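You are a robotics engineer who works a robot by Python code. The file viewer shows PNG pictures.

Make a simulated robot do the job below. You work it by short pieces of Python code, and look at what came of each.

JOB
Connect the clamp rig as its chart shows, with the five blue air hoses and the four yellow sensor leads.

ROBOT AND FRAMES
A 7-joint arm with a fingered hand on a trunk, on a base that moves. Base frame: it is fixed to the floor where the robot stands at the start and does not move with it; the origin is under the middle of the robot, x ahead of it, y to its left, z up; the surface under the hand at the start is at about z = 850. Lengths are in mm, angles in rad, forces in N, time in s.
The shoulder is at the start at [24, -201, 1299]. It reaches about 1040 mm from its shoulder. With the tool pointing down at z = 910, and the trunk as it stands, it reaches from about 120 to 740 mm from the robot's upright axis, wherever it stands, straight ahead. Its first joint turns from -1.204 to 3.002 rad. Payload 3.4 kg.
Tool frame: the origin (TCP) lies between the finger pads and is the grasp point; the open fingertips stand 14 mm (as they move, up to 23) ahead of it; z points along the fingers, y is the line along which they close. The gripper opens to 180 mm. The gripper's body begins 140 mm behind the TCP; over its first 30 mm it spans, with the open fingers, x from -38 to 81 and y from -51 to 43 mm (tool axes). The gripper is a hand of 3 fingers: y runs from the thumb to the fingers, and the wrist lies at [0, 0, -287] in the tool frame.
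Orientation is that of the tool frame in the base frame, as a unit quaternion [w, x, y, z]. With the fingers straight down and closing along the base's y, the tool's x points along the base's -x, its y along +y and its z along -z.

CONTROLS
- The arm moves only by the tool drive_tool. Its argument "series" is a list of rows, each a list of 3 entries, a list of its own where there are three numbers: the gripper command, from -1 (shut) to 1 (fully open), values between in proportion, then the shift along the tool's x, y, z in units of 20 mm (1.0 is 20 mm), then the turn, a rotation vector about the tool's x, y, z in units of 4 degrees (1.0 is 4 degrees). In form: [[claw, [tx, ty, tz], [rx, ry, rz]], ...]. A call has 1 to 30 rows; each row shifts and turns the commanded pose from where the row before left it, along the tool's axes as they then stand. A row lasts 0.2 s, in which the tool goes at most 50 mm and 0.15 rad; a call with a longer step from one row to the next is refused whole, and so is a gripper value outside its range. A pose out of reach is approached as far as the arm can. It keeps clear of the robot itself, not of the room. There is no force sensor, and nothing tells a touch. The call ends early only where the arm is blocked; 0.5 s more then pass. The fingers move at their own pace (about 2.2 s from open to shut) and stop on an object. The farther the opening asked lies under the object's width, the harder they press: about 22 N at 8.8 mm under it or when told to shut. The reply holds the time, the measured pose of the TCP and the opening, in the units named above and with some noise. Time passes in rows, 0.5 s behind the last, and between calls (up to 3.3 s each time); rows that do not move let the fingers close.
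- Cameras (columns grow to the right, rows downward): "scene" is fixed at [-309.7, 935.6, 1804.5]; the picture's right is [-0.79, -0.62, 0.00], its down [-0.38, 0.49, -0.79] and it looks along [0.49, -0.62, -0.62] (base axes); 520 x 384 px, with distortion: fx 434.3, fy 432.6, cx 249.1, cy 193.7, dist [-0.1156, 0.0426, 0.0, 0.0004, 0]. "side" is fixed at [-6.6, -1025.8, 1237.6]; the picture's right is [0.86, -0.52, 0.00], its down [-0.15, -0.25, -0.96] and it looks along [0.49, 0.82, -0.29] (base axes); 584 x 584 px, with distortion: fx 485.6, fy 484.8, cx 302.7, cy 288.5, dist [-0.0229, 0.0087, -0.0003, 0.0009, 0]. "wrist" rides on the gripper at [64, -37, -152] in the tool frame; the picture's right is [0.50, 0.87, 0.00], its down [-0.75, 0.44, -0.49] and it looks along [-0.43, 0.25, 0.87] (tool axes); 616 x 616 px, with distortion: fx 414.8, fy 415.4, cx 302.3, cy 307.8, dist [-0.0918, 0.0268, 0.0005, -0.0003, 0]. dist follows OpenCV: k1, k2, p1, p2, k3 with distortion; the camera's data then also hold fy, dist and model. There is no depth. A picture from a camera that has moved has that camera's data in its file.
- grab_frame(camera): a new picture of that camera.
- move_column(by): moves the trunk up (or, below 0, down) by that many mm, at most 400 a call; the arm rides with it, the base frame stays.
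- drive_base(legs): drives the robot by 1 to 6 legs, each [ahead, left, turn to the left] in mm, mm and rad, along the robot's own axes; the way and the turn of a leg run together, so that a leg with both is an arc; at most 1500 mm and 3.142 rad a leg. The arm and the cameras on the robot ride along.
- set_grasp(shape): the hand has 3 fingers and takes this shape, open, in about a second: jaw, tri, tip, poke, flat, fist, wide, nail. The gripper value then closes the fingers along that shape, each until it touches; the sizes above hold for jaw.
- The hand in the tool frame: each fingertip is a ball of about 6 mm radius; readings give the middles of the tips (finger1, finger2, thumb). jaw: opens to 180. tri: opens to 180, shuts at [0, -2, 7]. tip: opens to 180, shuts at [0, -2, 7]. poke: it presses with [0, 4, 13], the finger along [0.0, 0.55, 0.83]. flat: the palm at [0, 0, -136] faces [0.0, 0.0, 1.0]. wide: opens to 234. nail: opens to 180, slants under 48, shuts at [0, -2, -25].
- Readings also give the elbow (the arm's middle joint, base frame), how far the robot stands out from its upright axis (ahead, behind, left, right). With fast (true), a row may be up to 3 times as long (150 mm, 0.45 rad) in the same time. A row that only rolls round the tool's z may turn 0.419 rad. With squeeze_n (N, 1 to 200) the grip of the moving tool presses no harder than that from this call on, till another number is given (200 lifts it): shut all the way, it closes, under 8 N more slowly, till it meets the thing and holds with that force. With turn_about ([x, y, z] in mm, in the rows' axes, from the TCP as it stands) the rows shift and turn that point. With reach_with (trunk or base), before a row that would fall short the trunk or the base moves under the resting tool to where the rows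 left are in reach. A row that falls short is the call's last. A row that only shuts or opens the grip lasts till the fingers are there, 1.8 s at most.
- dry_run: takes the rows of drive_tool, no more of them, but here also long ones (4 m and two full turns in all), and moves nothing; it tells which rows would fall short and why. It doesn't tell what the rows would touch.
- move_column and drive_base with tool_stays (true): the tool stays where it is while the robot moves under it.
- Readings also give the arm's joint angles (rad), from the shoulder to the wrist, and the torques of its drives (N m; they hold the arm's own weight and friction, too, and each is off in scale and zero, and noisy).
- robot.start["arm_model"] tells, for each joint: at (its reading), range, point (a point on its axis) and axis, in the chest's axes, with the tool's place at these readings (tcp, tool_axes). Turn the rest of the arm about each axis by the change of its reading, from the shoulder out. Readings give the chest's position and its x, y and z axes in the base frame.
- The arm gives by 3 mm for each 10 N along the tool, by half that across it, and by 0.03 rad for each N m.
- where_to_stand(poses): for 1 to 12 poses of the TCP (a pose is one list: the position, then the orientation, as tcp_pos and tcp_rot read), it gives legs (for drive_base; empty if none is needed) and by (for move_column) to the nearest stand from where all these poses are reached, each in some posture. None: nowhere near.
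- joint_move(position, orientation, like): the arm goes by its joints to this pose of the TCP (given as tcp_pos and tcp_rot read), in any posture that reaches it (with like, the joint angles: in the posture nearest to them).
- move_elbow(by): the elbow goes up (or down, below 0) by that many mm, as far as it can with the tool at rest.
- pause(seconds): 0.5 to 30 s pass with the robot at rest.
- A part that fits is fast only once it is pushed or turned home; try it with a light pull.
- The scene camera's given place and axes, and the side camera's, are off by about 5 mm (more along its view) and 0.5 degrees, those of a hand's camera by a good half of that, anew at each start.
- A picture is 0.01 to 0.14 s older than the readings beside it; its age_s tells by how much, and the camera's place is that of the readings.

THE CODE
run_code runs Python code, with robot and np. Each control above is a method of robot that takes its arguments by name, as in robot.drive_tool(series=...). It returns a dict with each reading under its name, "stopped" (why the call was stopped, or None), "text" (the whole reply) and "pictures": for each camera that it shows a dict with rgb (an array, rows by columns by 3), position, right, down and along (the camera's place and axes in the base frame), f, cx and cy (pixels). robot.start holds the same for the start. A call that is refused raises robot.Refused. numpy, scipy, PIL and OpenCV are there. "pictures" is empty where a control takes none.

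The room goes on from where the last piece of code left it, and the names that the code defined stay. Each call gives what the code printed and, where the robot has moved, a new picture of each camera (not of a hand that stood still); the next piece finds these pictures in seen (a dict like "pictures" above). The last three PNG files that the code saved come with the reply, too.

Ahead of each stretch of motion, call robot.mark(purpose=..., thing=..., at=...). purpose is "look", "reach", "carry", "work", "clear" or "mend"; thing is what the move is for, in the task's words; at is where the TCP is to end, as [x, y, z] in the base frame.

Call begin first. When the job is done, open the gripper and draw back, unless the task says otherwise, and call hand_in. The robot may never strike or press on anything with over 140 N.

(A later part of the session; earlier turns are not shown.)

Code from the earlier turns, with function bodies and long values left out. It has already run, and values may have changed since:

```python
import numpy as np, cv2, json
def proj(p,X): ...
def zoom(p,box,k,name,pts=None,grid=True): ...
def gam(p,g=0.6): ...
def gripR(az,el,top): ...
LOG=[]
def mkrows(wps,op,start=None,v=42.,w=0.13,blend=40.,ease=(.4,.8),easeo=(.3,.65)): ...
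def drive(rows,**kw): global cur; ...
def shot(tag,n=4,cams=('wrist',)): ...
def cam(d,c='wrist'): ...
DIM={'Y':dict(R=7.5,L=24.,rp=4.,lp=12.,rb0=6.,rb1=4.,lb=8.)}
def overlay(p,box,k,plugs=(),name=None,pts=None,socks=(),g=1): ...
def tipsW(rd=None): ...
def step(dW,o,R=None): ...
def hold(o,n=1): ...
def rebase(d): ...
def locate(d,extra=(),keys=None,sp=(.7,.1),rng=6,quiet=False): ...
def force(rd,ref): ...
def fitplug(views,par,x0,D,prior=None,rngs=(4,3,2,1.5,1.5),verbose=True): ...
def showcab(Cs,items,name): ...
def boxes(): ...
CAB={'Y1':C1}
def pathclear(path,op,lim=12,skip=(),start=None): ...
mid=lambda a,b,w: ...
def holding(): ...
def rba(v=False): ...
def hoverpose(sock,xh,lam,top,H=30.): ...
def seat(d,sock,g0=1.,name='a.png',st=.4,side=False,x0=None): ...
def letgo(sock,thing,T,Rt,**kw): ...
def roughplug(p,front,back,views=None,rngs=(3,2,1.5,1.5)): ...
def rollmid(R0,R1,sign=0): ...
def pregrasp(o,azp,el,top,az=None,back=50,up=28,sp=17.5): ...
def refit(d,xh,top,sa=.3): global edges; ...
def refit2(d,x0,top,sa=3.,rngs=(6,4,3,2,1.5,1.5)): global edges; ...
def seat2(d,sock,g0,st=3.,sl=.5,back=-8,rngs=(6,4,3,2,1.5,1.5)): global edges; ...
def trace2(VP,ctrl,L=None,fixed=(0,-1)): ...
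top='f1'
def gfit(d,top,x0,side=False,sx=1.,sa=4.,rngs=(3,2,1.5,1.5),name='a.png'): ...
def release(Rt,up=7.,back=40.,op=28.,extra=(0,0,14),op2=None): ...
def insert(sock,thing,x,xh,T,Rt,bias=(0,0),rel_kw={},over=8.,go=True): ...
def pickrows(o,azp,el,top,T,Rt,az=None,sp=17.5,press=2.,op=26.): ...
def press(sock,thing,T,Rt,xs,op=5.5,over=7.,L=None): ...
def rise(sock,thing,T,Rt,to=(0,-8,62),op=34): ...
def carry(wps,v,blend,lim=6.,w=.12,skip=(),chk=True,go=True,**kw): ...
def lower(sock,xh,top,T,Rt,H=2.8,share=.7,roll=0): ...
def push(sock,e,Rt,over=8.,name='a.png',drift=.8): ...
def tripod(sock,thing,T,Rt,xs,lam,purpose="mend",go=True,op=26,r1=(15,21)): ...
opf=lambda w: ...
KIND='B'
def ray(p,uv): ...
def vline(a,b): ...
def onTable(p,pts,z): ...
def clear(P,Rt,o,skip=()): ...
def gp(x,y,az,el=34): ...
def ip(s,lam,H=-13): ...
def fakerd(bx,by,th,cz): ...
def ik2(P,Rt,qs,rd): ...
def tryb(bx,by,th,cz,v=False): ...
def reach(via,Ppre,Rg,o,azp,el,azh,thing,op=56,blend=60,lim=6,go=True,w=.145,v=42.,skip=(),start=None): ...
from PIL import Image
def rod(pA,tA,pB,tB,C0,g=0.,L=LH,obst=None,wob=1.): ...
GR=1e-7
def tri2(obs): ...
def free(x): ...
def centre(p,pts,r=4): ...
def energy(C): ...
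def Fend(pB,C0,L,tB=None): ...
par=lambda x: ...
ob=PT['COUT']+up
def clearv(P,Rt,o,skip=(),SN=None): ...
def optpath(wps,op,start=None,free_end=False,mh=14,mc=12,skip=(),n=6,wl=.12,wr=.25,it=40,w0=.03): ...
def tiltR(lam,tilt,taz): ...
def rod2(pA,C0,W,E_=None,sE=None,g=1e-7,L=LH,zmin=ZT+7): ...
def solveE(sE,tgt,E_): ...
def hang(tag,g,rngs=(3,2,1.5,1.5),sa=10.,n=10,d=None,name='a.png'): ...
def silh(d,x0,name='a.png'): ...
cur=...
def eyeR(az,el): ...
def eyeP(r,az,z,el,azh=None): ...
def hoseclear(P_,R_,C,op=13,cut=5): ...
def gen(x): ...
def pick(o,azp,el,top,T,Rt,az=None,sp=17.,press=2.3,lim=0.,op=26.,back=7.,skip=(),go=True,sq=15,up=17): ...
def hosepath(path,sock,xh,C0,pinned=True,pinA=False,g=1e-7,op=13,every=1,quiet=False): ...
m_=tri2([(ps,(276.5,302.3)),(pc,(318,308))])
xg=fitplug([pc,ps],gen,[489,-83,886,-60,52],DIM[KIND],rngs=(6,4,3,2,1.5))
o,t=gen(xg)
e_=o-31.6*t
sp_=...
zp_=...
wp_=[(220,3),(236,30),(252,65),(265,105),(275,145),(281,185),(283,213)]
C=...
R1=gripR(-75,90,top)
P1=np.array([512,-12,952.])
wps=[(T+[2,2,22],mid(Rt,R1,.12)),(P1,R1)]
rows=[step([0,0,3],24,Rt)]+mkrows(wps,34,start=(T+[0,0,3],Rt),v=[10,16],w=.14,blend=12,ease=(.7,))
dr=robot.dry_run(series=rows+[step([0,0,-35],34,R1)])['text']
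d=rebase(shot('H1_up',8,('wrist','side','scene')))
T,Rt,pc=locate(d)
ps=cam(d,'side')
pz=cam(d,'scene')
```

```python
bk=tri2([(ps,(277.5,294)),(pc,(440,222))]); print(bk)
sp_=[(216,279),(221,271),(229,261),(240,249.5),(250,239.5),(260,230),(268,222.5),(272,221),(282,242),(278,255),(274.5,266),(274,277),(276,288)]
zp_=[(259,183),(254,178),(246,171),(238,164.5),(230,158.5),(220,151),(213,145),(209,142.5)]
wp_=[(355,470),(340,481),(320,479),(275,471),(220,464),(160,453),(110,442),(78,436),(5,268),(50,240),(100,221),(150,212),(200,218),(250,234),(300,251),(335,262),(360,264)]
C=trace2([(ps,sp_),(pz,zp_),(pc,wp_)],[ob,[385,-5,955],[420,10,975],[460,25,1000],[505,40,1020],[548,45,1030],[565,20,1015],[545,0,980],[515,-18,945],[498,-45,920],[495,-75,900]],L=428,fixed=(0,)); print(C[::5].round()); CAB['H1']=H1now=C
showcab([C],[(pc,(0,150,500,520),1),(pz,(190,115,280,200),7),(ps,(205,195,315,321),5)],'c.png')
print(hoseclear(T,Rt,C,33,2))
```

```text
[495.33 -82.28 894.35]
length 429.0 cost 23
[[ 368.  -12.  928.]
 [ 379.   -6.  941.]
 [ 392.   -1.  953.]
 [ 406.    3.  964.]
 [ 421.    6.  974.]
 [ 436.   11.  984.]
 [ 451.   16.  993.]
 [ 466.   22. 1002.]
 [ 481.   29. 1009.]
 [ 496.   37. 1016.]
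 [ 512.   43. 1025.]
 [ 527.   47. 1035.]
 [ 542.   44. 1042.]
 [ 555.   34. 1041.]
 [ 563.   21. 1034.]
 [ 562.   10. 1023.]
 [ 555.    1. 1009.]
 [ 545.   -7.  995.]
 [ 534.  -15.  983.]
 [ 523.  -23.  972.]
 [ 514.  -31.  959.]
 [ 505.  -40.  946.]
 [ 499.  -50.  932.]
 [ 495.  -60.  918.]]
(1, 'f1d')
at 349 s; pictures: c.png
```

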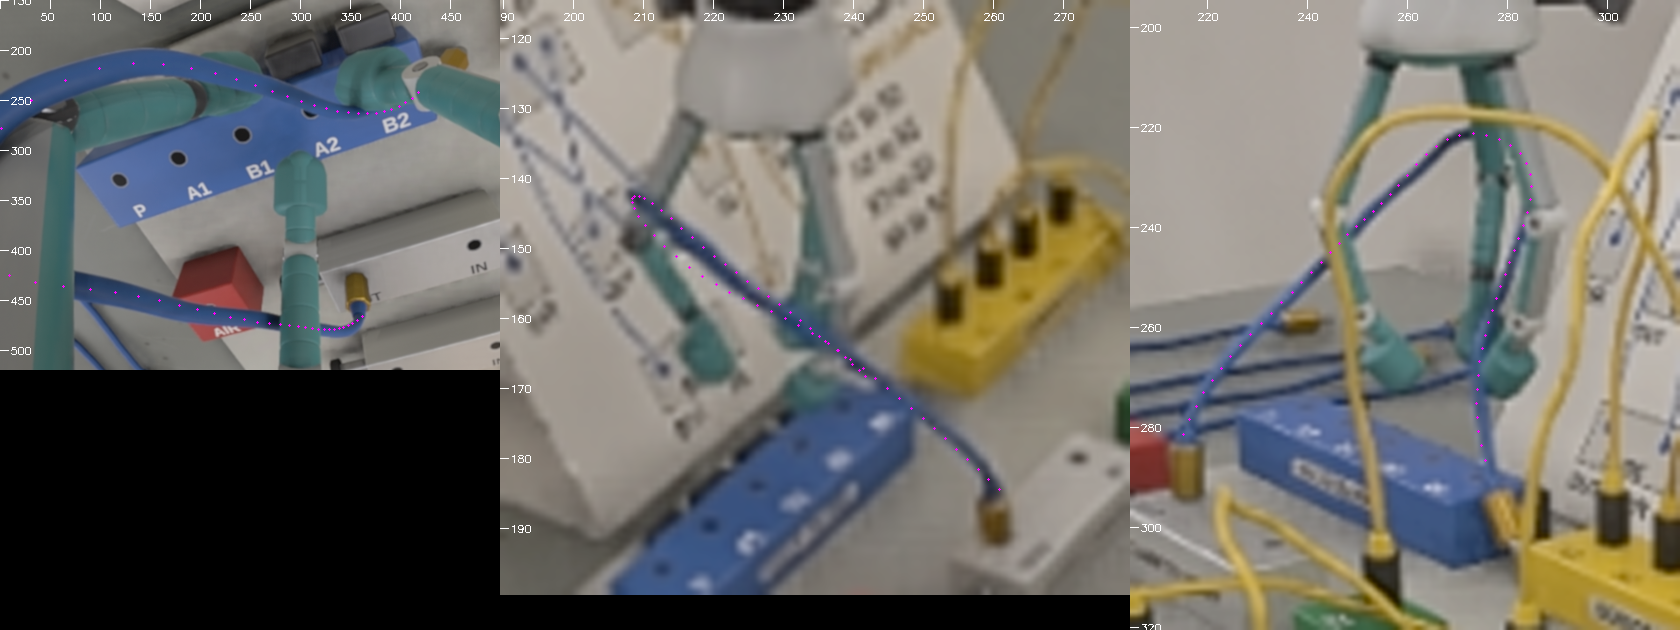

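```python
wps=[(T+[-14,-8,22],gripR(-50,90,top)),(T+[-22,-8,88],gripR(-60,90,top))]
rows=mkrows(wps,30,start=(T,Rt),v=16,w=.14,blend=15); print(len(rows),pathclear(mkrows.path,30,20,start=(T,Rt)))
robot.mark(purpose="mend",thing="slip the first blue hose off the thumb",at=wps[-1][0].tolist()); drive(rows+hold(30,1))
```

```text
9 {'~H1': (-6.3, 'f1d', 2)}
t 351.7 stopped None tcp [487.4, -22.9, 1033.0] [0.005, 0.966, -0.257, -0.002] open 15.4 tips [[12.3, 6.4, 6.9], [-13.6, 7.9, 7.4], [0.1, -12.1, 7.3]]
   q [2.072, 1.045, -2.086, 1.422, -1.339, 1.518, -0.475] tq [24.08, -7.95, 14.42, -3.16, 1.25, -1.7, 0.4] elbow [201.0, -238.6, 1343.2] chest [-139.7, 201.3, 1255.3]
at 352 s; pictures: scene, wrist, side
```

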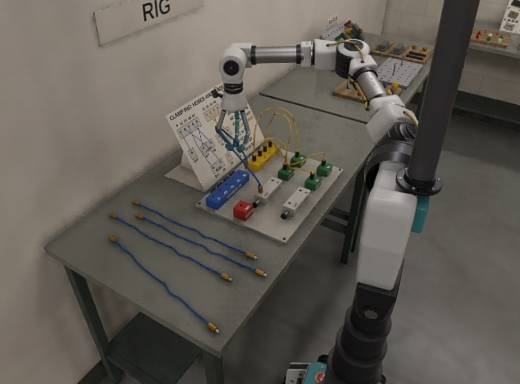

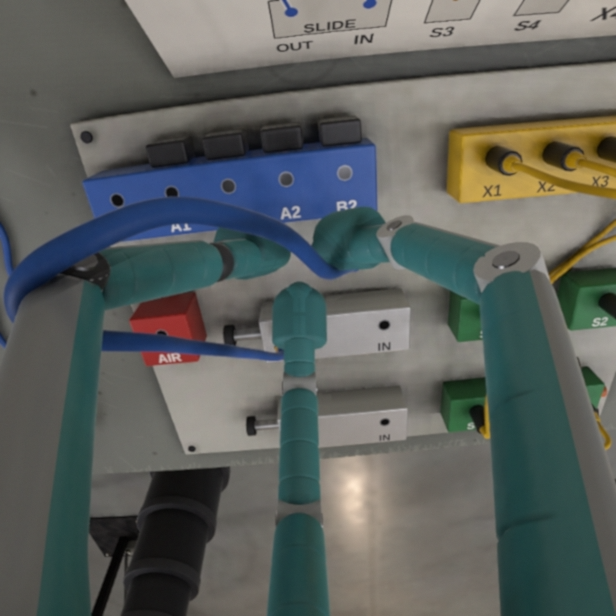

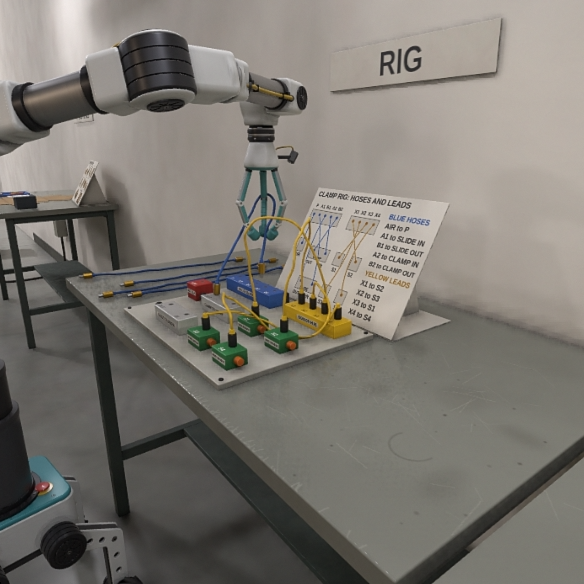

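```python
print(force(cur,LOG[-2]))
d=rebase(shot('H1_hook',8,('wrist','side','scene'))); T,Rt,pc=locate(d); ps=cam(d,'side'); pz=cam(d,'scene')
Image.fromarray(np.hstack([zoom(gam(pz,.7),(200,100,290,200),8,None)[:780],zoom(gam(ps,.7),(205,170,315,300),6,None)])).save('b.png')
print(tipsW())
```

```text
[-3.12 -1.98 -5.07]
locate ['B2'] shift [-0.38  0.07  0.09] turn [-0.03 -0.01  0.  ] res [[-0.0, 0.0]]
[[ 494.69  -33.35 1026.69]
 [ 471.47  -21.77 1026.3 ]
 [ 493.31  -11.24 1026.17]]
at 353 s; pictures: b.png
```

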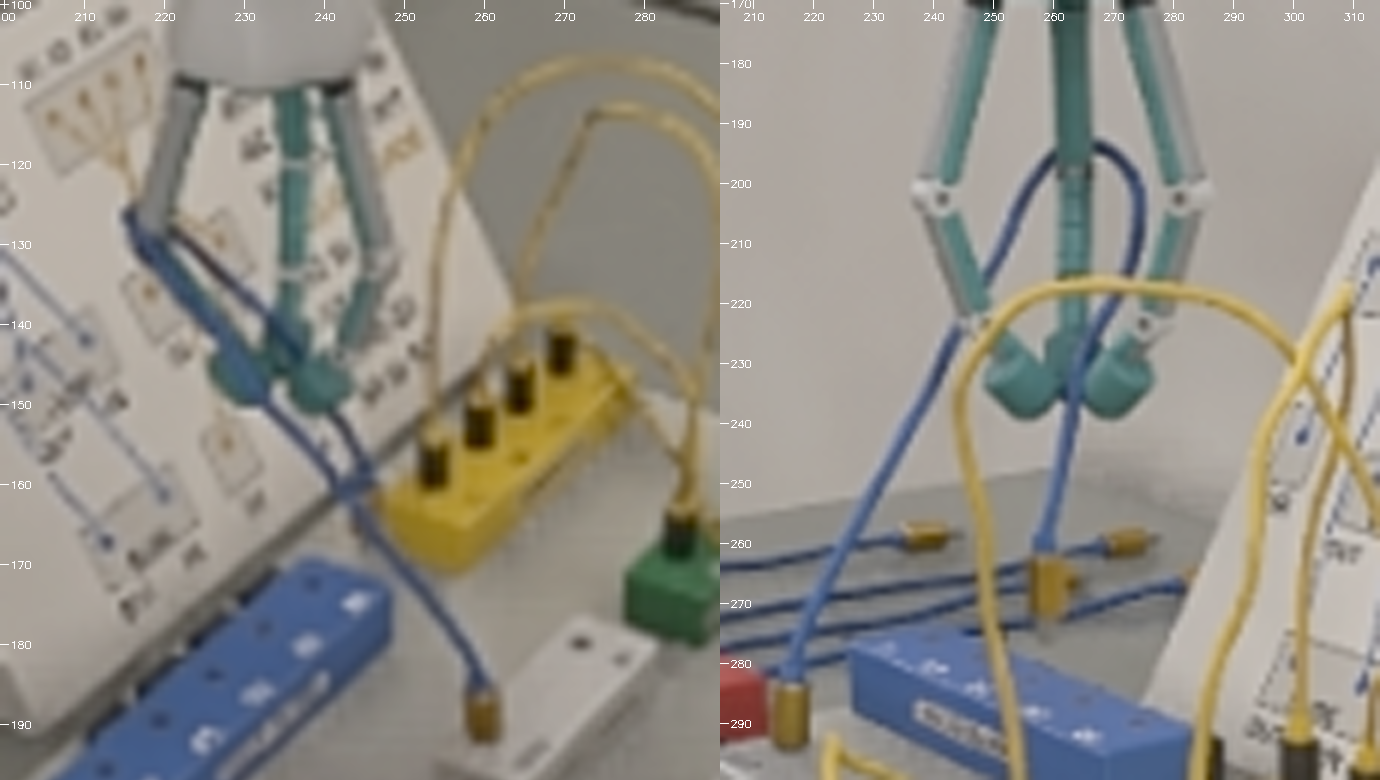

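```python
m_=tri2([(ps,(259.3,267)),(pz,(245.3,163.5))]); K_=tri2([(ps,(264,193.5)),(pz,(216,126))]); print(m_,proj(pc,m_),K_,np.linalg.norm(K_-ob))
mt=(m_-[0,0,24]-T)@Rt; Kt=(K_-T)@Rt; print(mt,Kt); D0=np.linalg.norm(K_-ob)
def hookP(x,y,lam,z=None,dist=None):
    R_=gripR(lam,90,top); P_=np.r_[np.array([x,y])-(R_@mt)[:2],0]; K=P_+R_@Kt; r=np.linalg.norm(K[:2]-ob[:2])
    P_[2]=z-(R_@mt)[2] if z is not None else ob[2]+np.sqrt(dist**2-r*r)-(R_@Kt)[2]
    print('TCP',P_.round(),'tip z %.0f'%(P_+R_@mt)[2],'K',(P_+R_@Kt).round(),'dist %.0f'%np.linalg.norm(P_+R_@Kt-ob)); return P_,R_
wps=[hookP(448,-20,-22,dist=D0-8),hookP(442,60,15,dist=D0-8),hookP(452,150,45,dist=D0-8),hookP(490,182,58,z=860),hookP(488,180,58,z=848),hookP(468,168,58,z=828),hookP(452,163,58,z=806)]
rows=mkrows(wps,30,start=(T,Rt),v=[22,24,24,18,8,10,10],w=.13,blend=[30,30,20,6,6,6]); print(len(rows),pathclear(mkrows.path,20,20,start=(T,Rt),skip=('~H1',)),[round(np.linalg.norm(p_+r_@Kt-ob)) for p_,r_ in mkrows.path])
print(robot.dry_run(series=rows[:30])['text'][:250]); print(CAB['H2'][::8].round())
```

```text
[462.47 -46.95 955.67] [[342.21 254.32]] [ 519.47   30.46 1114.59] 244.54487717225024
[ -8.11  33.2  102.35] [  2.03 -60.59 -81.5 ]
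TCP [ 451.   14. 1052.] tip z 950 K [ 445.   74. 1134.] dist 237
TCP [ 424.   89. 1032.] tip z 930 K [ 383.  133. 1114.] dist 237
TCP [422. 166. 978.] tip z 876 K [ 364.  184. 1060.] dist 237
TCP [457. 191. 962.] tip z 860 K [ 397.  195. 1044.] dist 240
TCP [455. 189. 950.] tip z 848 K [ 395.  193. 1032.] dist 232
TCP [435. 177. 930.] tip z 828 K [ 375.  181. 1012.] dist 211
TCP [419. 172. 908.] tip z 806 K [359. 176. 990.] dist 199
26 {} [243, 241, 238, 237, 236, 235, 234, 234, 234, 234, 235, 235, 234, 235, 236, 237, 238, 237, 232, 225, 218, 212, 207, 203, 200, 199]
every row is in reach
fingertips at the last pose, as now bent (base frame): [[428.0, 184.0, 906.0], [427.0, 165.0, 906.0], [415.0, 176.0, 906.0]]
[[260. 215. 854.]
 [298. 222. 854.]
 [336. 226. 854.]
 [374. 229. 854.]
 [411. 238. 854.]
 [449. 235. 854.]
 [486. 244. 854.]
 [524. 249. 854.]
 [562. 253. 854.]
 [600. 251. 854.]
 [638. 256. 854.]
 [676. 258. 854.]]
at 353 s; pictures: scene, wrist, side
```

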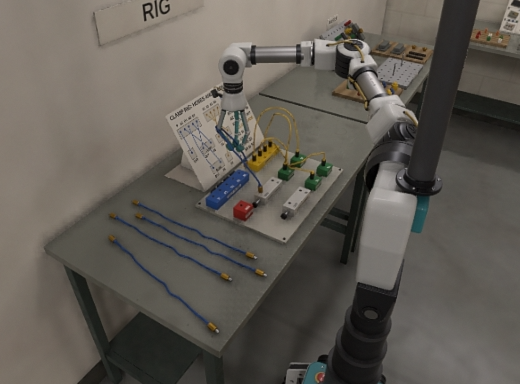

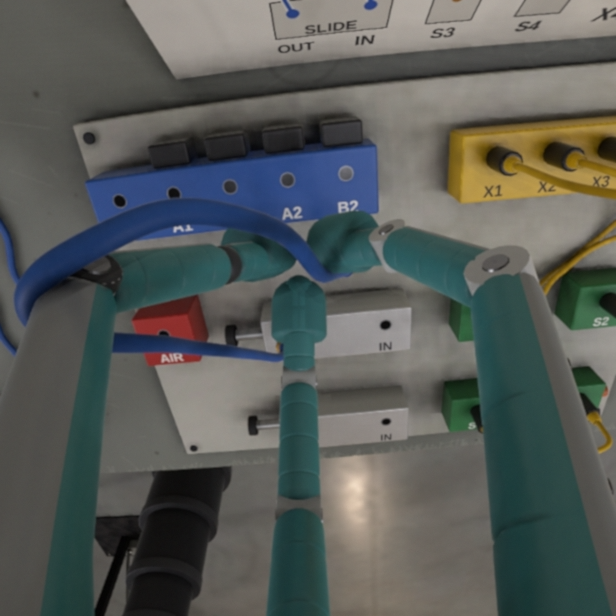

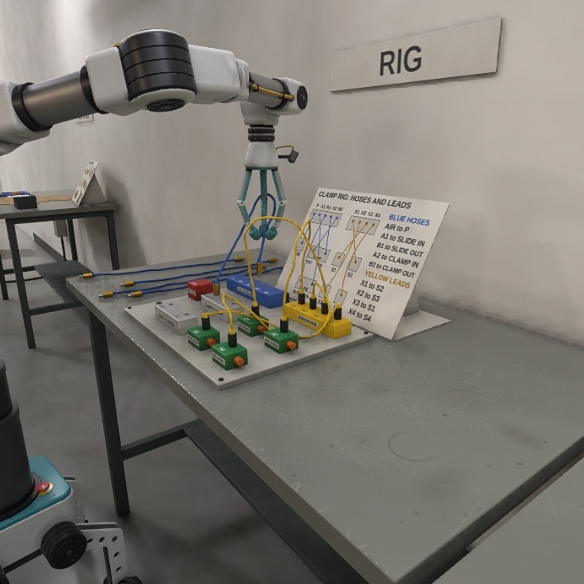

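```python
import inspect
d=rebase(shot('resume',4,('wrist','side','scene')))
from PIL import Image
for c in ('wrist','side','scene'):
    im=Image.fromarray(np.clip(d[c]['rgb'],0,255).astype(np.uint8)); im=im.resize((im.width*2,im.height*2),Image.LANCZOS); im.save(f'r_{c}.png')
```

```text
at 353 s; pictures: r_wrist.png, r_side.png, r_scene.png
```

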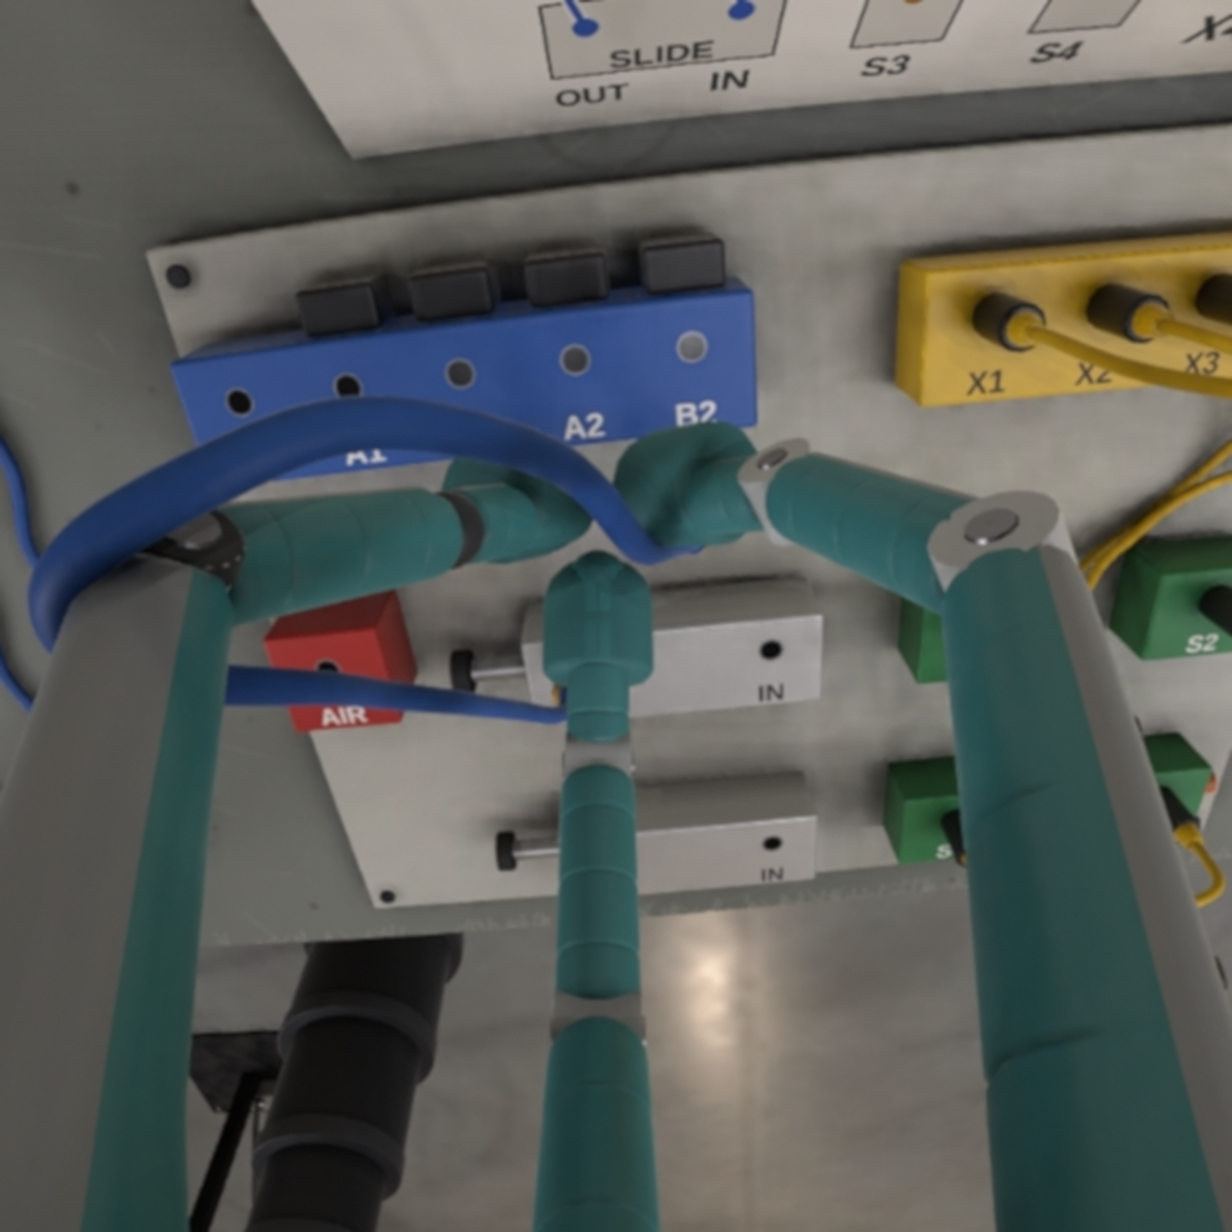

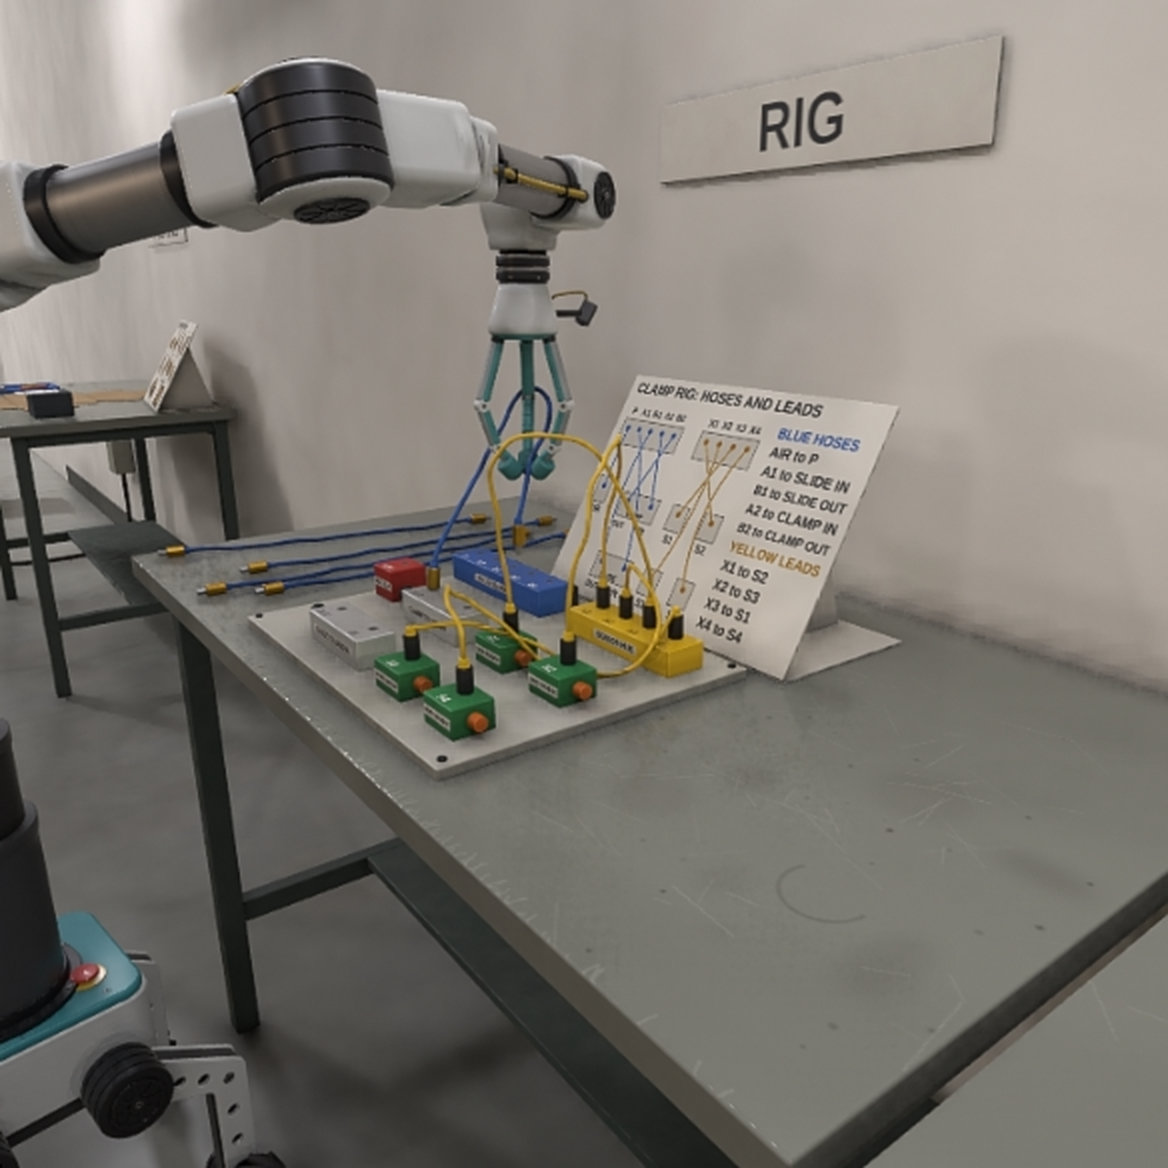

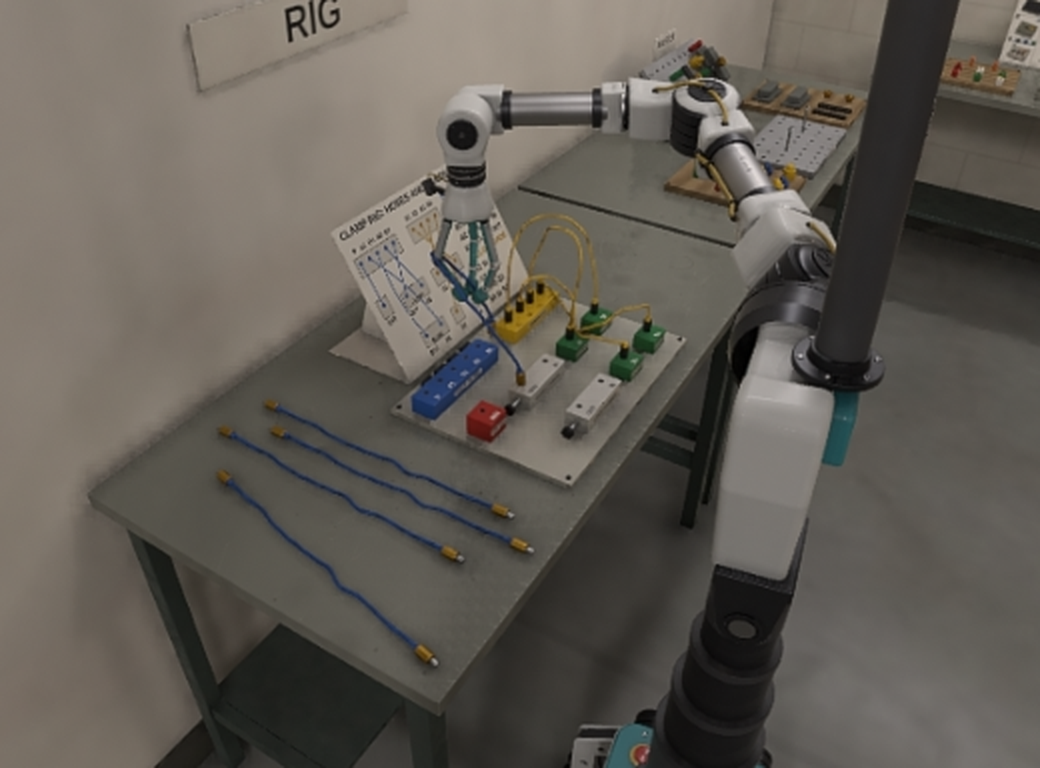

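```python
r=robot.grab_frame(camera='side'); print({k:v for k,v in r.items() if k!='pictures'})
print(d['T'],d['R'])
zoom(gam(d['side'],.7),(200,160,320,310),8,'z_side.png'); zoom(gam(d['scene'],.7),(195,100,295,210),9,'z_scene.png')
print(Kt,mt,D0)
```

```text
{'stopped': None, 'text': 'taken', 'taken': ''}
[ 487.26  -21.64 1033.58] [[ 0.87 -0.5  -0.01]
 [-0.5  -0.87 -0.01]
 [-0.    0.01 -1.  ]]
[  2.03 -60.59 -81.5 ] [ -8.11  33.2  102.35] 244.54487717225024
at 353 s; pictures: z_side.png, z_scene.png
```

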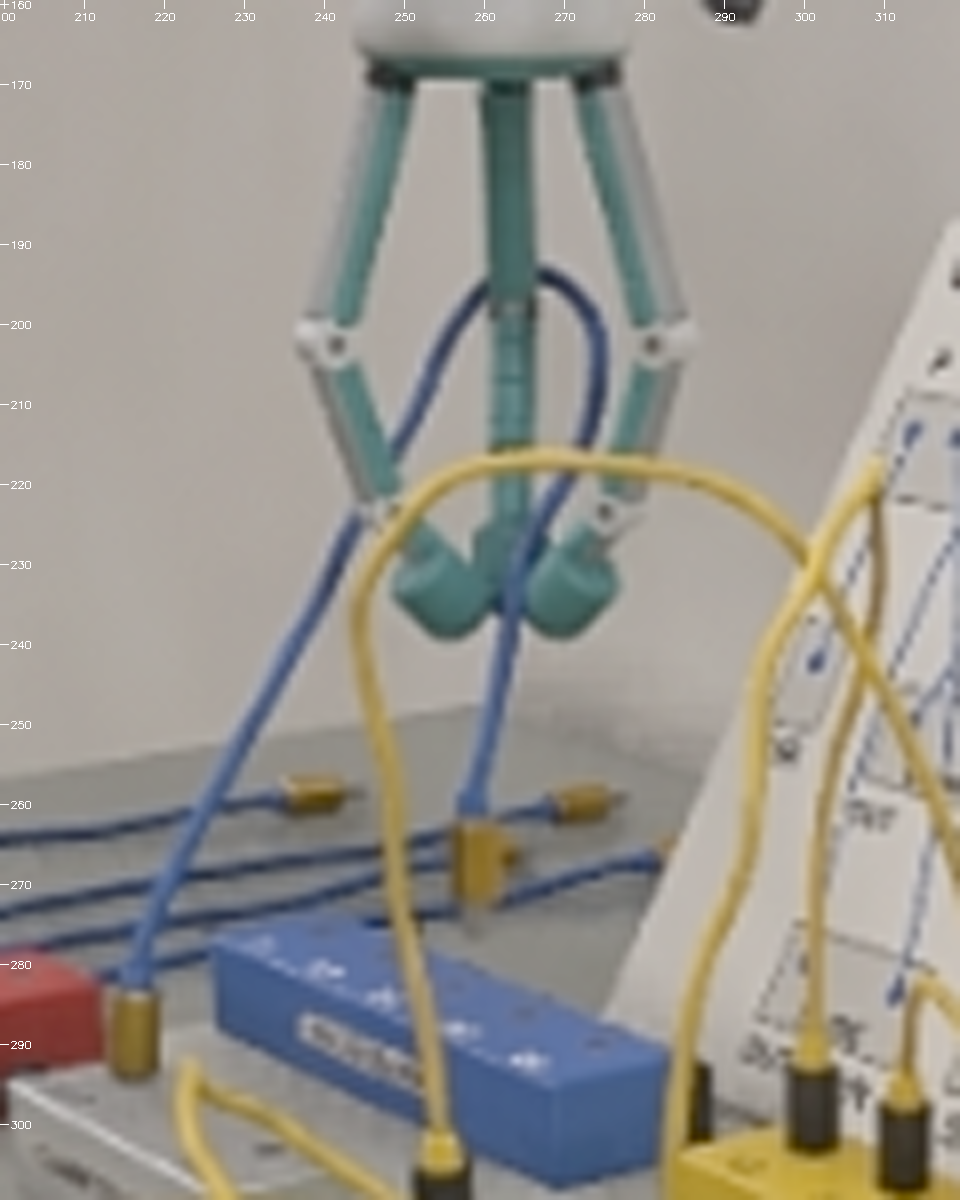

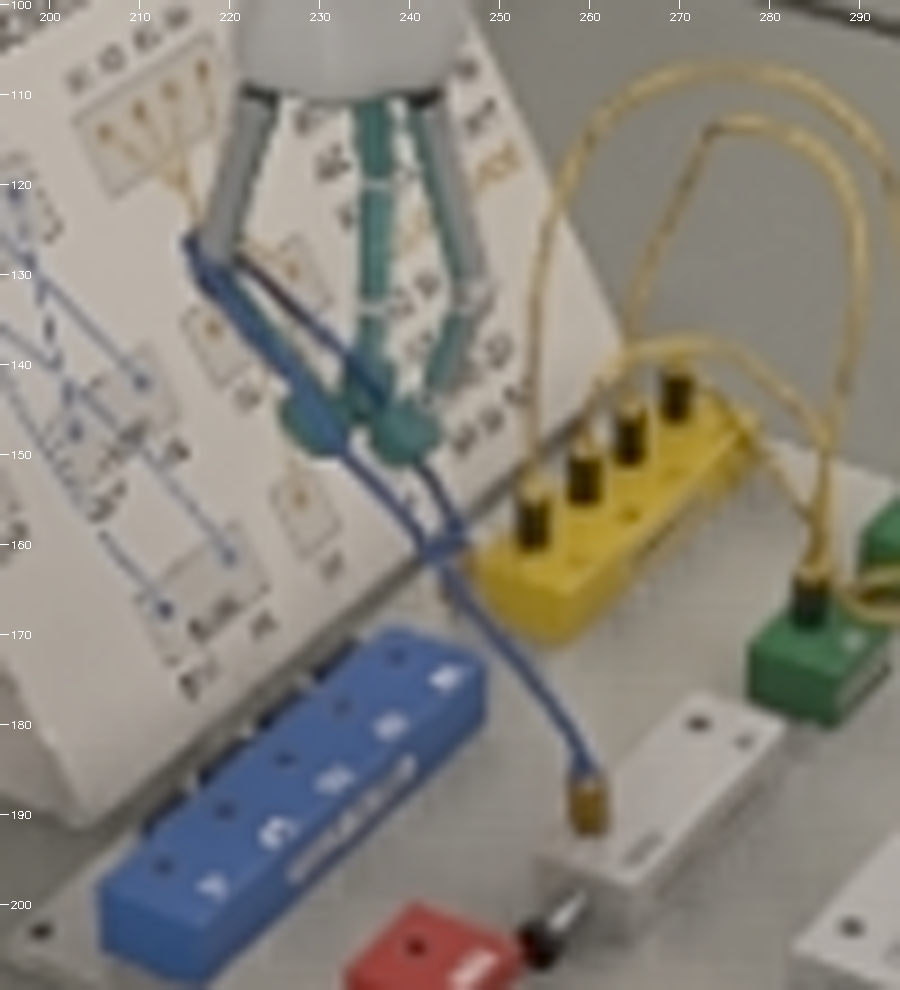

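```python
T,Rt=d['T'],d['R']
rows=mkrows(wps[:4],30,start=(T,Rt),v=22,w=.13,blend=30,ease=(.25,.55,.8),easeo=(.25,.5,.8))
print(len(rows))
for P_,R_ in mkrows.path: print(P_.round(),'K dist %.0f'%np.linalg.norm(P_+R_@Kt-ob),'tip',(P_+R_@mt).round())
print(robot.dry_run(series=rows)['text'])
print(pathclear(mkrows.path,15,25,skip=('table',)))
```

```text
20
[ 486.  -20. 1034.] K dist 244 tip [462. -46. 932.]
[ 482.  -16. 1036.] K dist 242 tip [460. -44. 934.]
[ 477.  -11. 1039.] K dist 240 tip [458. -40. 937.]
[ 470.   -4. 1043.] K dist 238 tip [455. -36. 940.]
[ 463.    3. 1046.] K dist 237 tip [452. -30. 943.]
[ 457.   11. 1048.] K dist 235 tip [450. -23. 945.]
[ 451.   21. 1048.] K dist 235 tip [448. -14. 946.]
[ 445.   32. 1047.] K dist 234 tip [447.  -2. 945.]
[ 440.   46. 1044.] K dist 234 tip [446.  12. 941.]
[ 435.   60. 1040.] K dist 234 tip [445.  27. 938.]
[ 430.   75. 1035.] K dist 234 tip [444.  43. 933.]
[ 426.   90. 1029.] K dist 235 tip [444.  61. 927.]
[ 424.  107. 1020.] K dist 235 tip [445.  80. 917.]
[ 423.  124. 1008.] K dist 234 tip [447.  99. 906.]
[423. 141. 996.] K dist 235 tip [449. 119. 894.]
[425. 158. 984.] K dist 236 tip [454. 140. 882.]
[433. 173. 974.] K dist 237 tip [464. 159. 872.]
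[445. 183. 968.] K dist 238 tip [477. 171. 865.]
[453. 188. 964.] K dist 239 tip [486. 178. 862.]
[457. 191. 962.] K dist 240 tip [490. 182. 860.]
every row is in reach
fingertips at the last pose, as now bent (base frame): [[466.0, 203.0, 960.0], [465.0, 184.0, 960.0], [452.0, 194.0, 960.0]]
{}
at 353 s; pictures: scene, wrist, side
```

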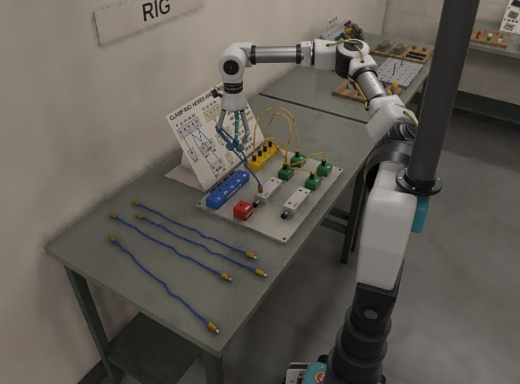

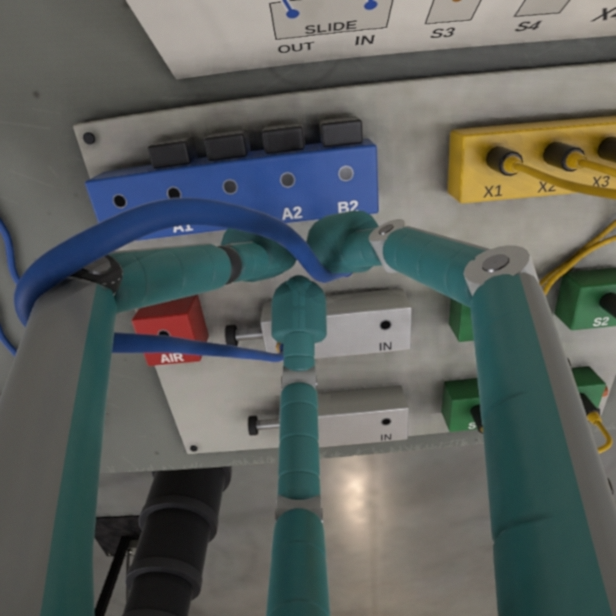

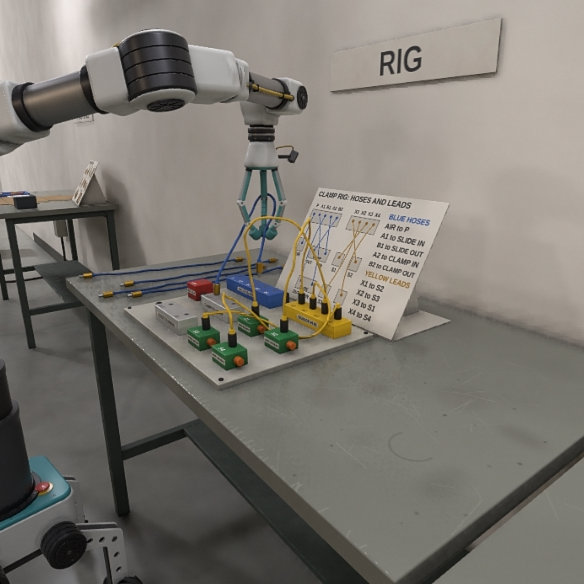

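```python
robot.mark(purpose="mend",thing="lay the blue hose's loose plug back on the table",at=wps[3][0].tolist())
r=drive(rows+hold(30,1))
d=rebase(shot('H1_north',4,('wrist','side','scene'))); T,Rt=d['T'],d['R']
zoom(gam(d['side'],.7),(150,170,290,320),7,'z_side.png'); zoom(gam(d['scene'],.7),(155,130,275,250),8,'z_scene.png')
```

```text
t 357.4 stopped None tcp [460.4, 192.0, 967.4] [-0.003, 0.72, 0.694, 0.005] open 4.5 tips [[6.8, 4.1, 6.3], [-7.3, 4.7, 6.2], [0.0, -8.0, 7.7]]
   q [1.833, 0.695, -1.937, 1.452, -1.368, 1.37, -2.135] tq [23.3, -2.43, 11.12, 0.0, 1.03, -0.6, 0.24] elbow [281.4, -113.3, 1319.7] chest [-139.0, 204.2, 1257.0]
at 361 s; pictures: scene, wrist, side, z_side.png, z_scene.png
```

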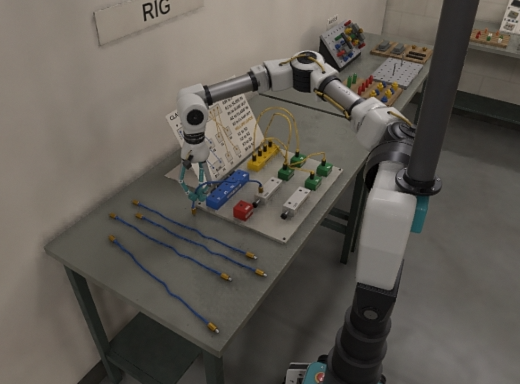

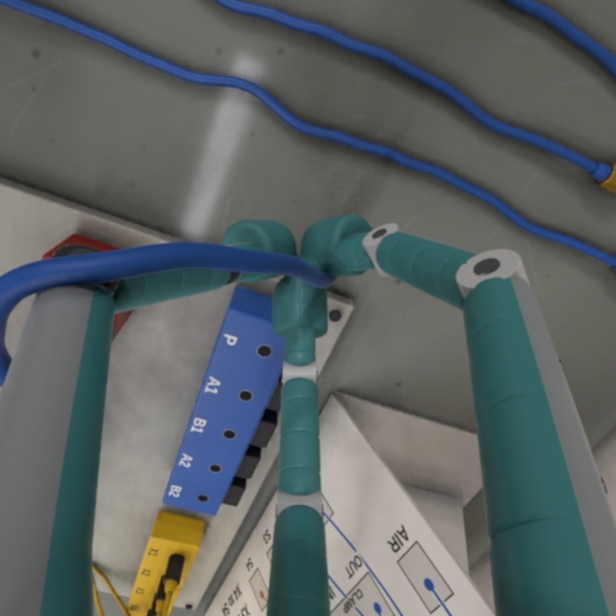

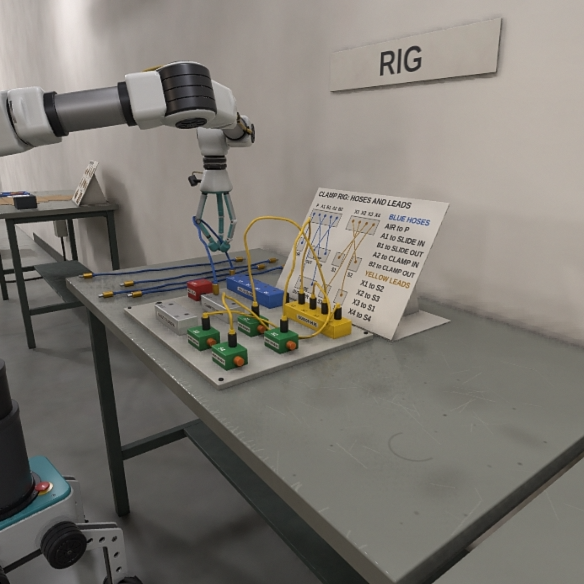

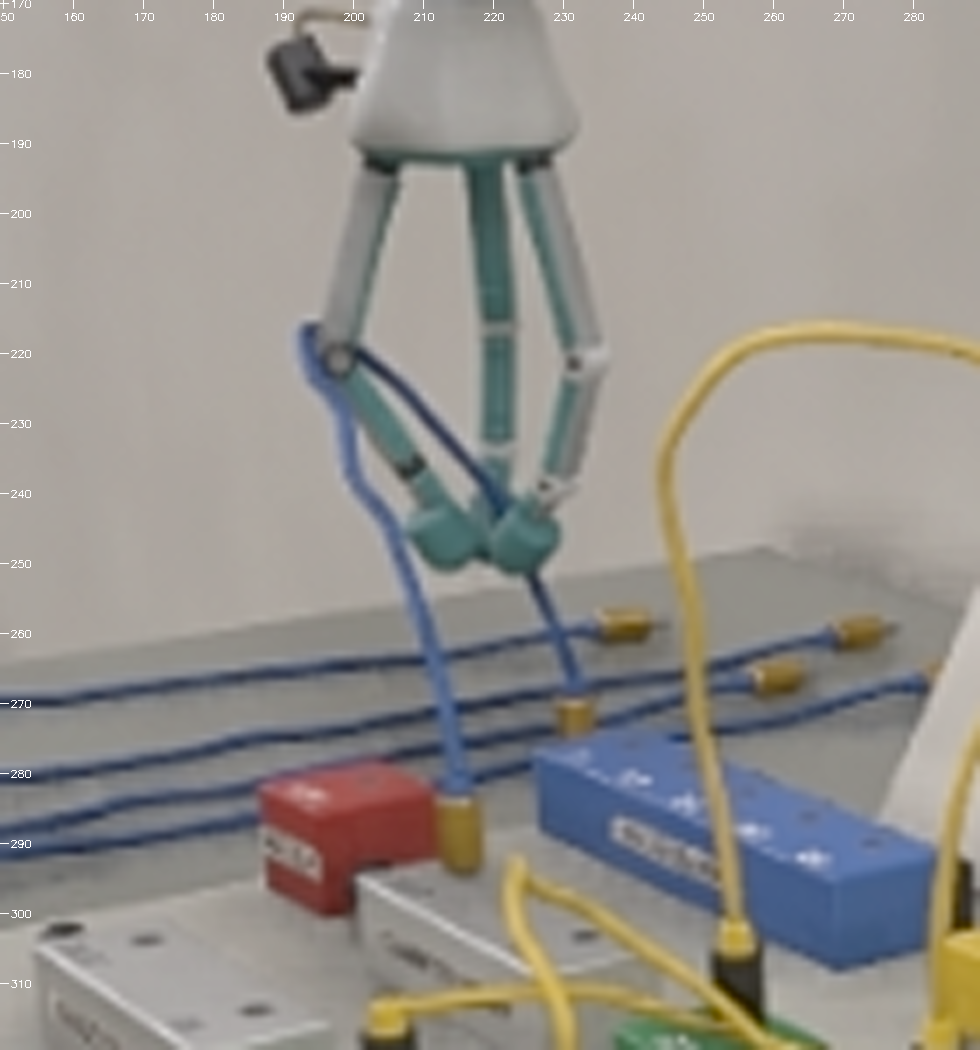

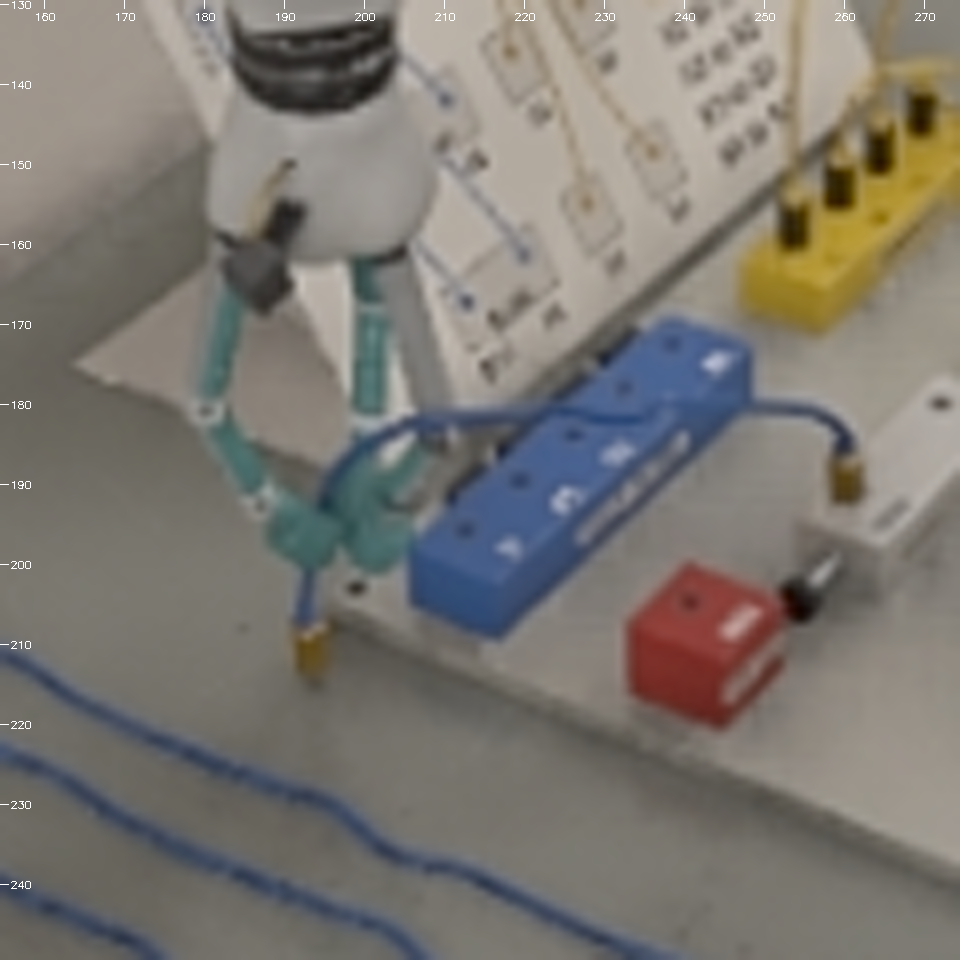

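```python
ps=cam(d,'side'); pc=cam(d,'scene')
print(T,Rt.round(2))
print('body top',tri2([(ps,(231.7,269.5)),(pc,(193.2,208.0))]))
print('crook',tri2([(ps,(221.5,243.0)),(pc,(194.3,192.5))]))
print(DIM['B'],GR)
```

```text
[460.28 192.18 967.29] [[ 0.04  1.    0.  ]
 [ 1.   -0.04  0.01]
 [ 0.01  0.   -1.  ]]
body top [491.95 189.3  892.34]
crook [470.52 196.93 969.61]
{'R': 7.42, 'L': 23.6, 'rp': 4.0, 'lp': 12.0, 'rb0': 5.55, 'rb1': 3.9, 'lb': 8.0, 'kind': 'B'} 1e-07
at 361 s; pictures: none, as the robot has not moved
```

```python
W=[(np.array([500.,180,975]),gripR(85,90,top)),(np.array([548.,175,975]),gripR(100,90,top))]
rows=mkrows(W,30,start=(T,Rt),v=20,w=.12,blend=30,ease=(.25,.55,.8),easeo=(.25,.5,.8))
mt2=Rt.T@(np.array([492,189.3,857])-T)
for P_,R_ in mkrows.path:
    K=P_+R_@Kt; print(P_.round(),'K',K.round(),'dist %.0f'%np.linalg.norm(K-ob),'tip',(P_+R_@mt2).round(),'az to COUT %.0f'%(np.degrees(np.arctan2(*(ob-K)[1::-1]))%360),'thumb %.0f'%(np.degrees(np.arctan2(*(-R_[:,1])[1::-1]))%360))
print(robot.dry_run(series=rows)['text'])
print(pathclear(mkrows.path,15,25,skip=('table',)))
```

```text
[462. 191. 968.] K [ 402.  193. 1049.] dist 241 tip [494. 189. 857.] az to COUT 261 thumb 179
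[467. 190. 969.] K [ 406.  188. 1050.] dist 238 tip [499. 190. 858.] az to COUT 259 thumb 183
[474. 188. 970.] K [ 414.  181. 1051.] dist 234 tip [506. 190. 860.] az to COUT 257 thumb 188
[483. 185. 972.] K [ 424.  173. 1053.] dist 230 tip [515. 190. 861.] az to COUT 253 thumb 194
[493. 183. 973.] K [ 436.  164. 1055.] dist 227 tip [524. 191. 863.] az to COUT 249 thumb 200
[506. 180. 974.] K [ 450.  156. 1056.] dist 227 tip [535. 191. 864.] az to COUT 244 thumb 206
[521. 178. 975.] K [ 468.  148. 1056.] dist 229 tip [549. 192. 865.] az to COUT 238 thumb 212
[535. 176. 975.] K [ 485.  142. 1057.] dist 233 tip [562. 192. 865.] az to COUT 233 thumb 216
[544. 175. 975.] K [ 495.  139. 1057.] dist 236 tip [570. 193. 865.] az to COUT 230 thumb 219
[548. 175. 975.] K [ 500.  138. 1057.] dist 238 tip [574. 193. 865.] az to COUT 228 thumb 220
would fall short: row 9, 10 (row 9: joint 7 at its end (1 is at the shoulder); short by 9.0 mm and 0.052 rad; another posture of the arm reaches the last pose; with reach_with the robot looks for a place from which the rows are in reach)
fingertips at the last pose, as now bent (base frame): [[547.0, 184.0, 967.0], [555.0, 174.0, 967.0], [542.0, 171.0, 967.0]]
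{}
at 361 s; pictures: scene, wrist, side
```

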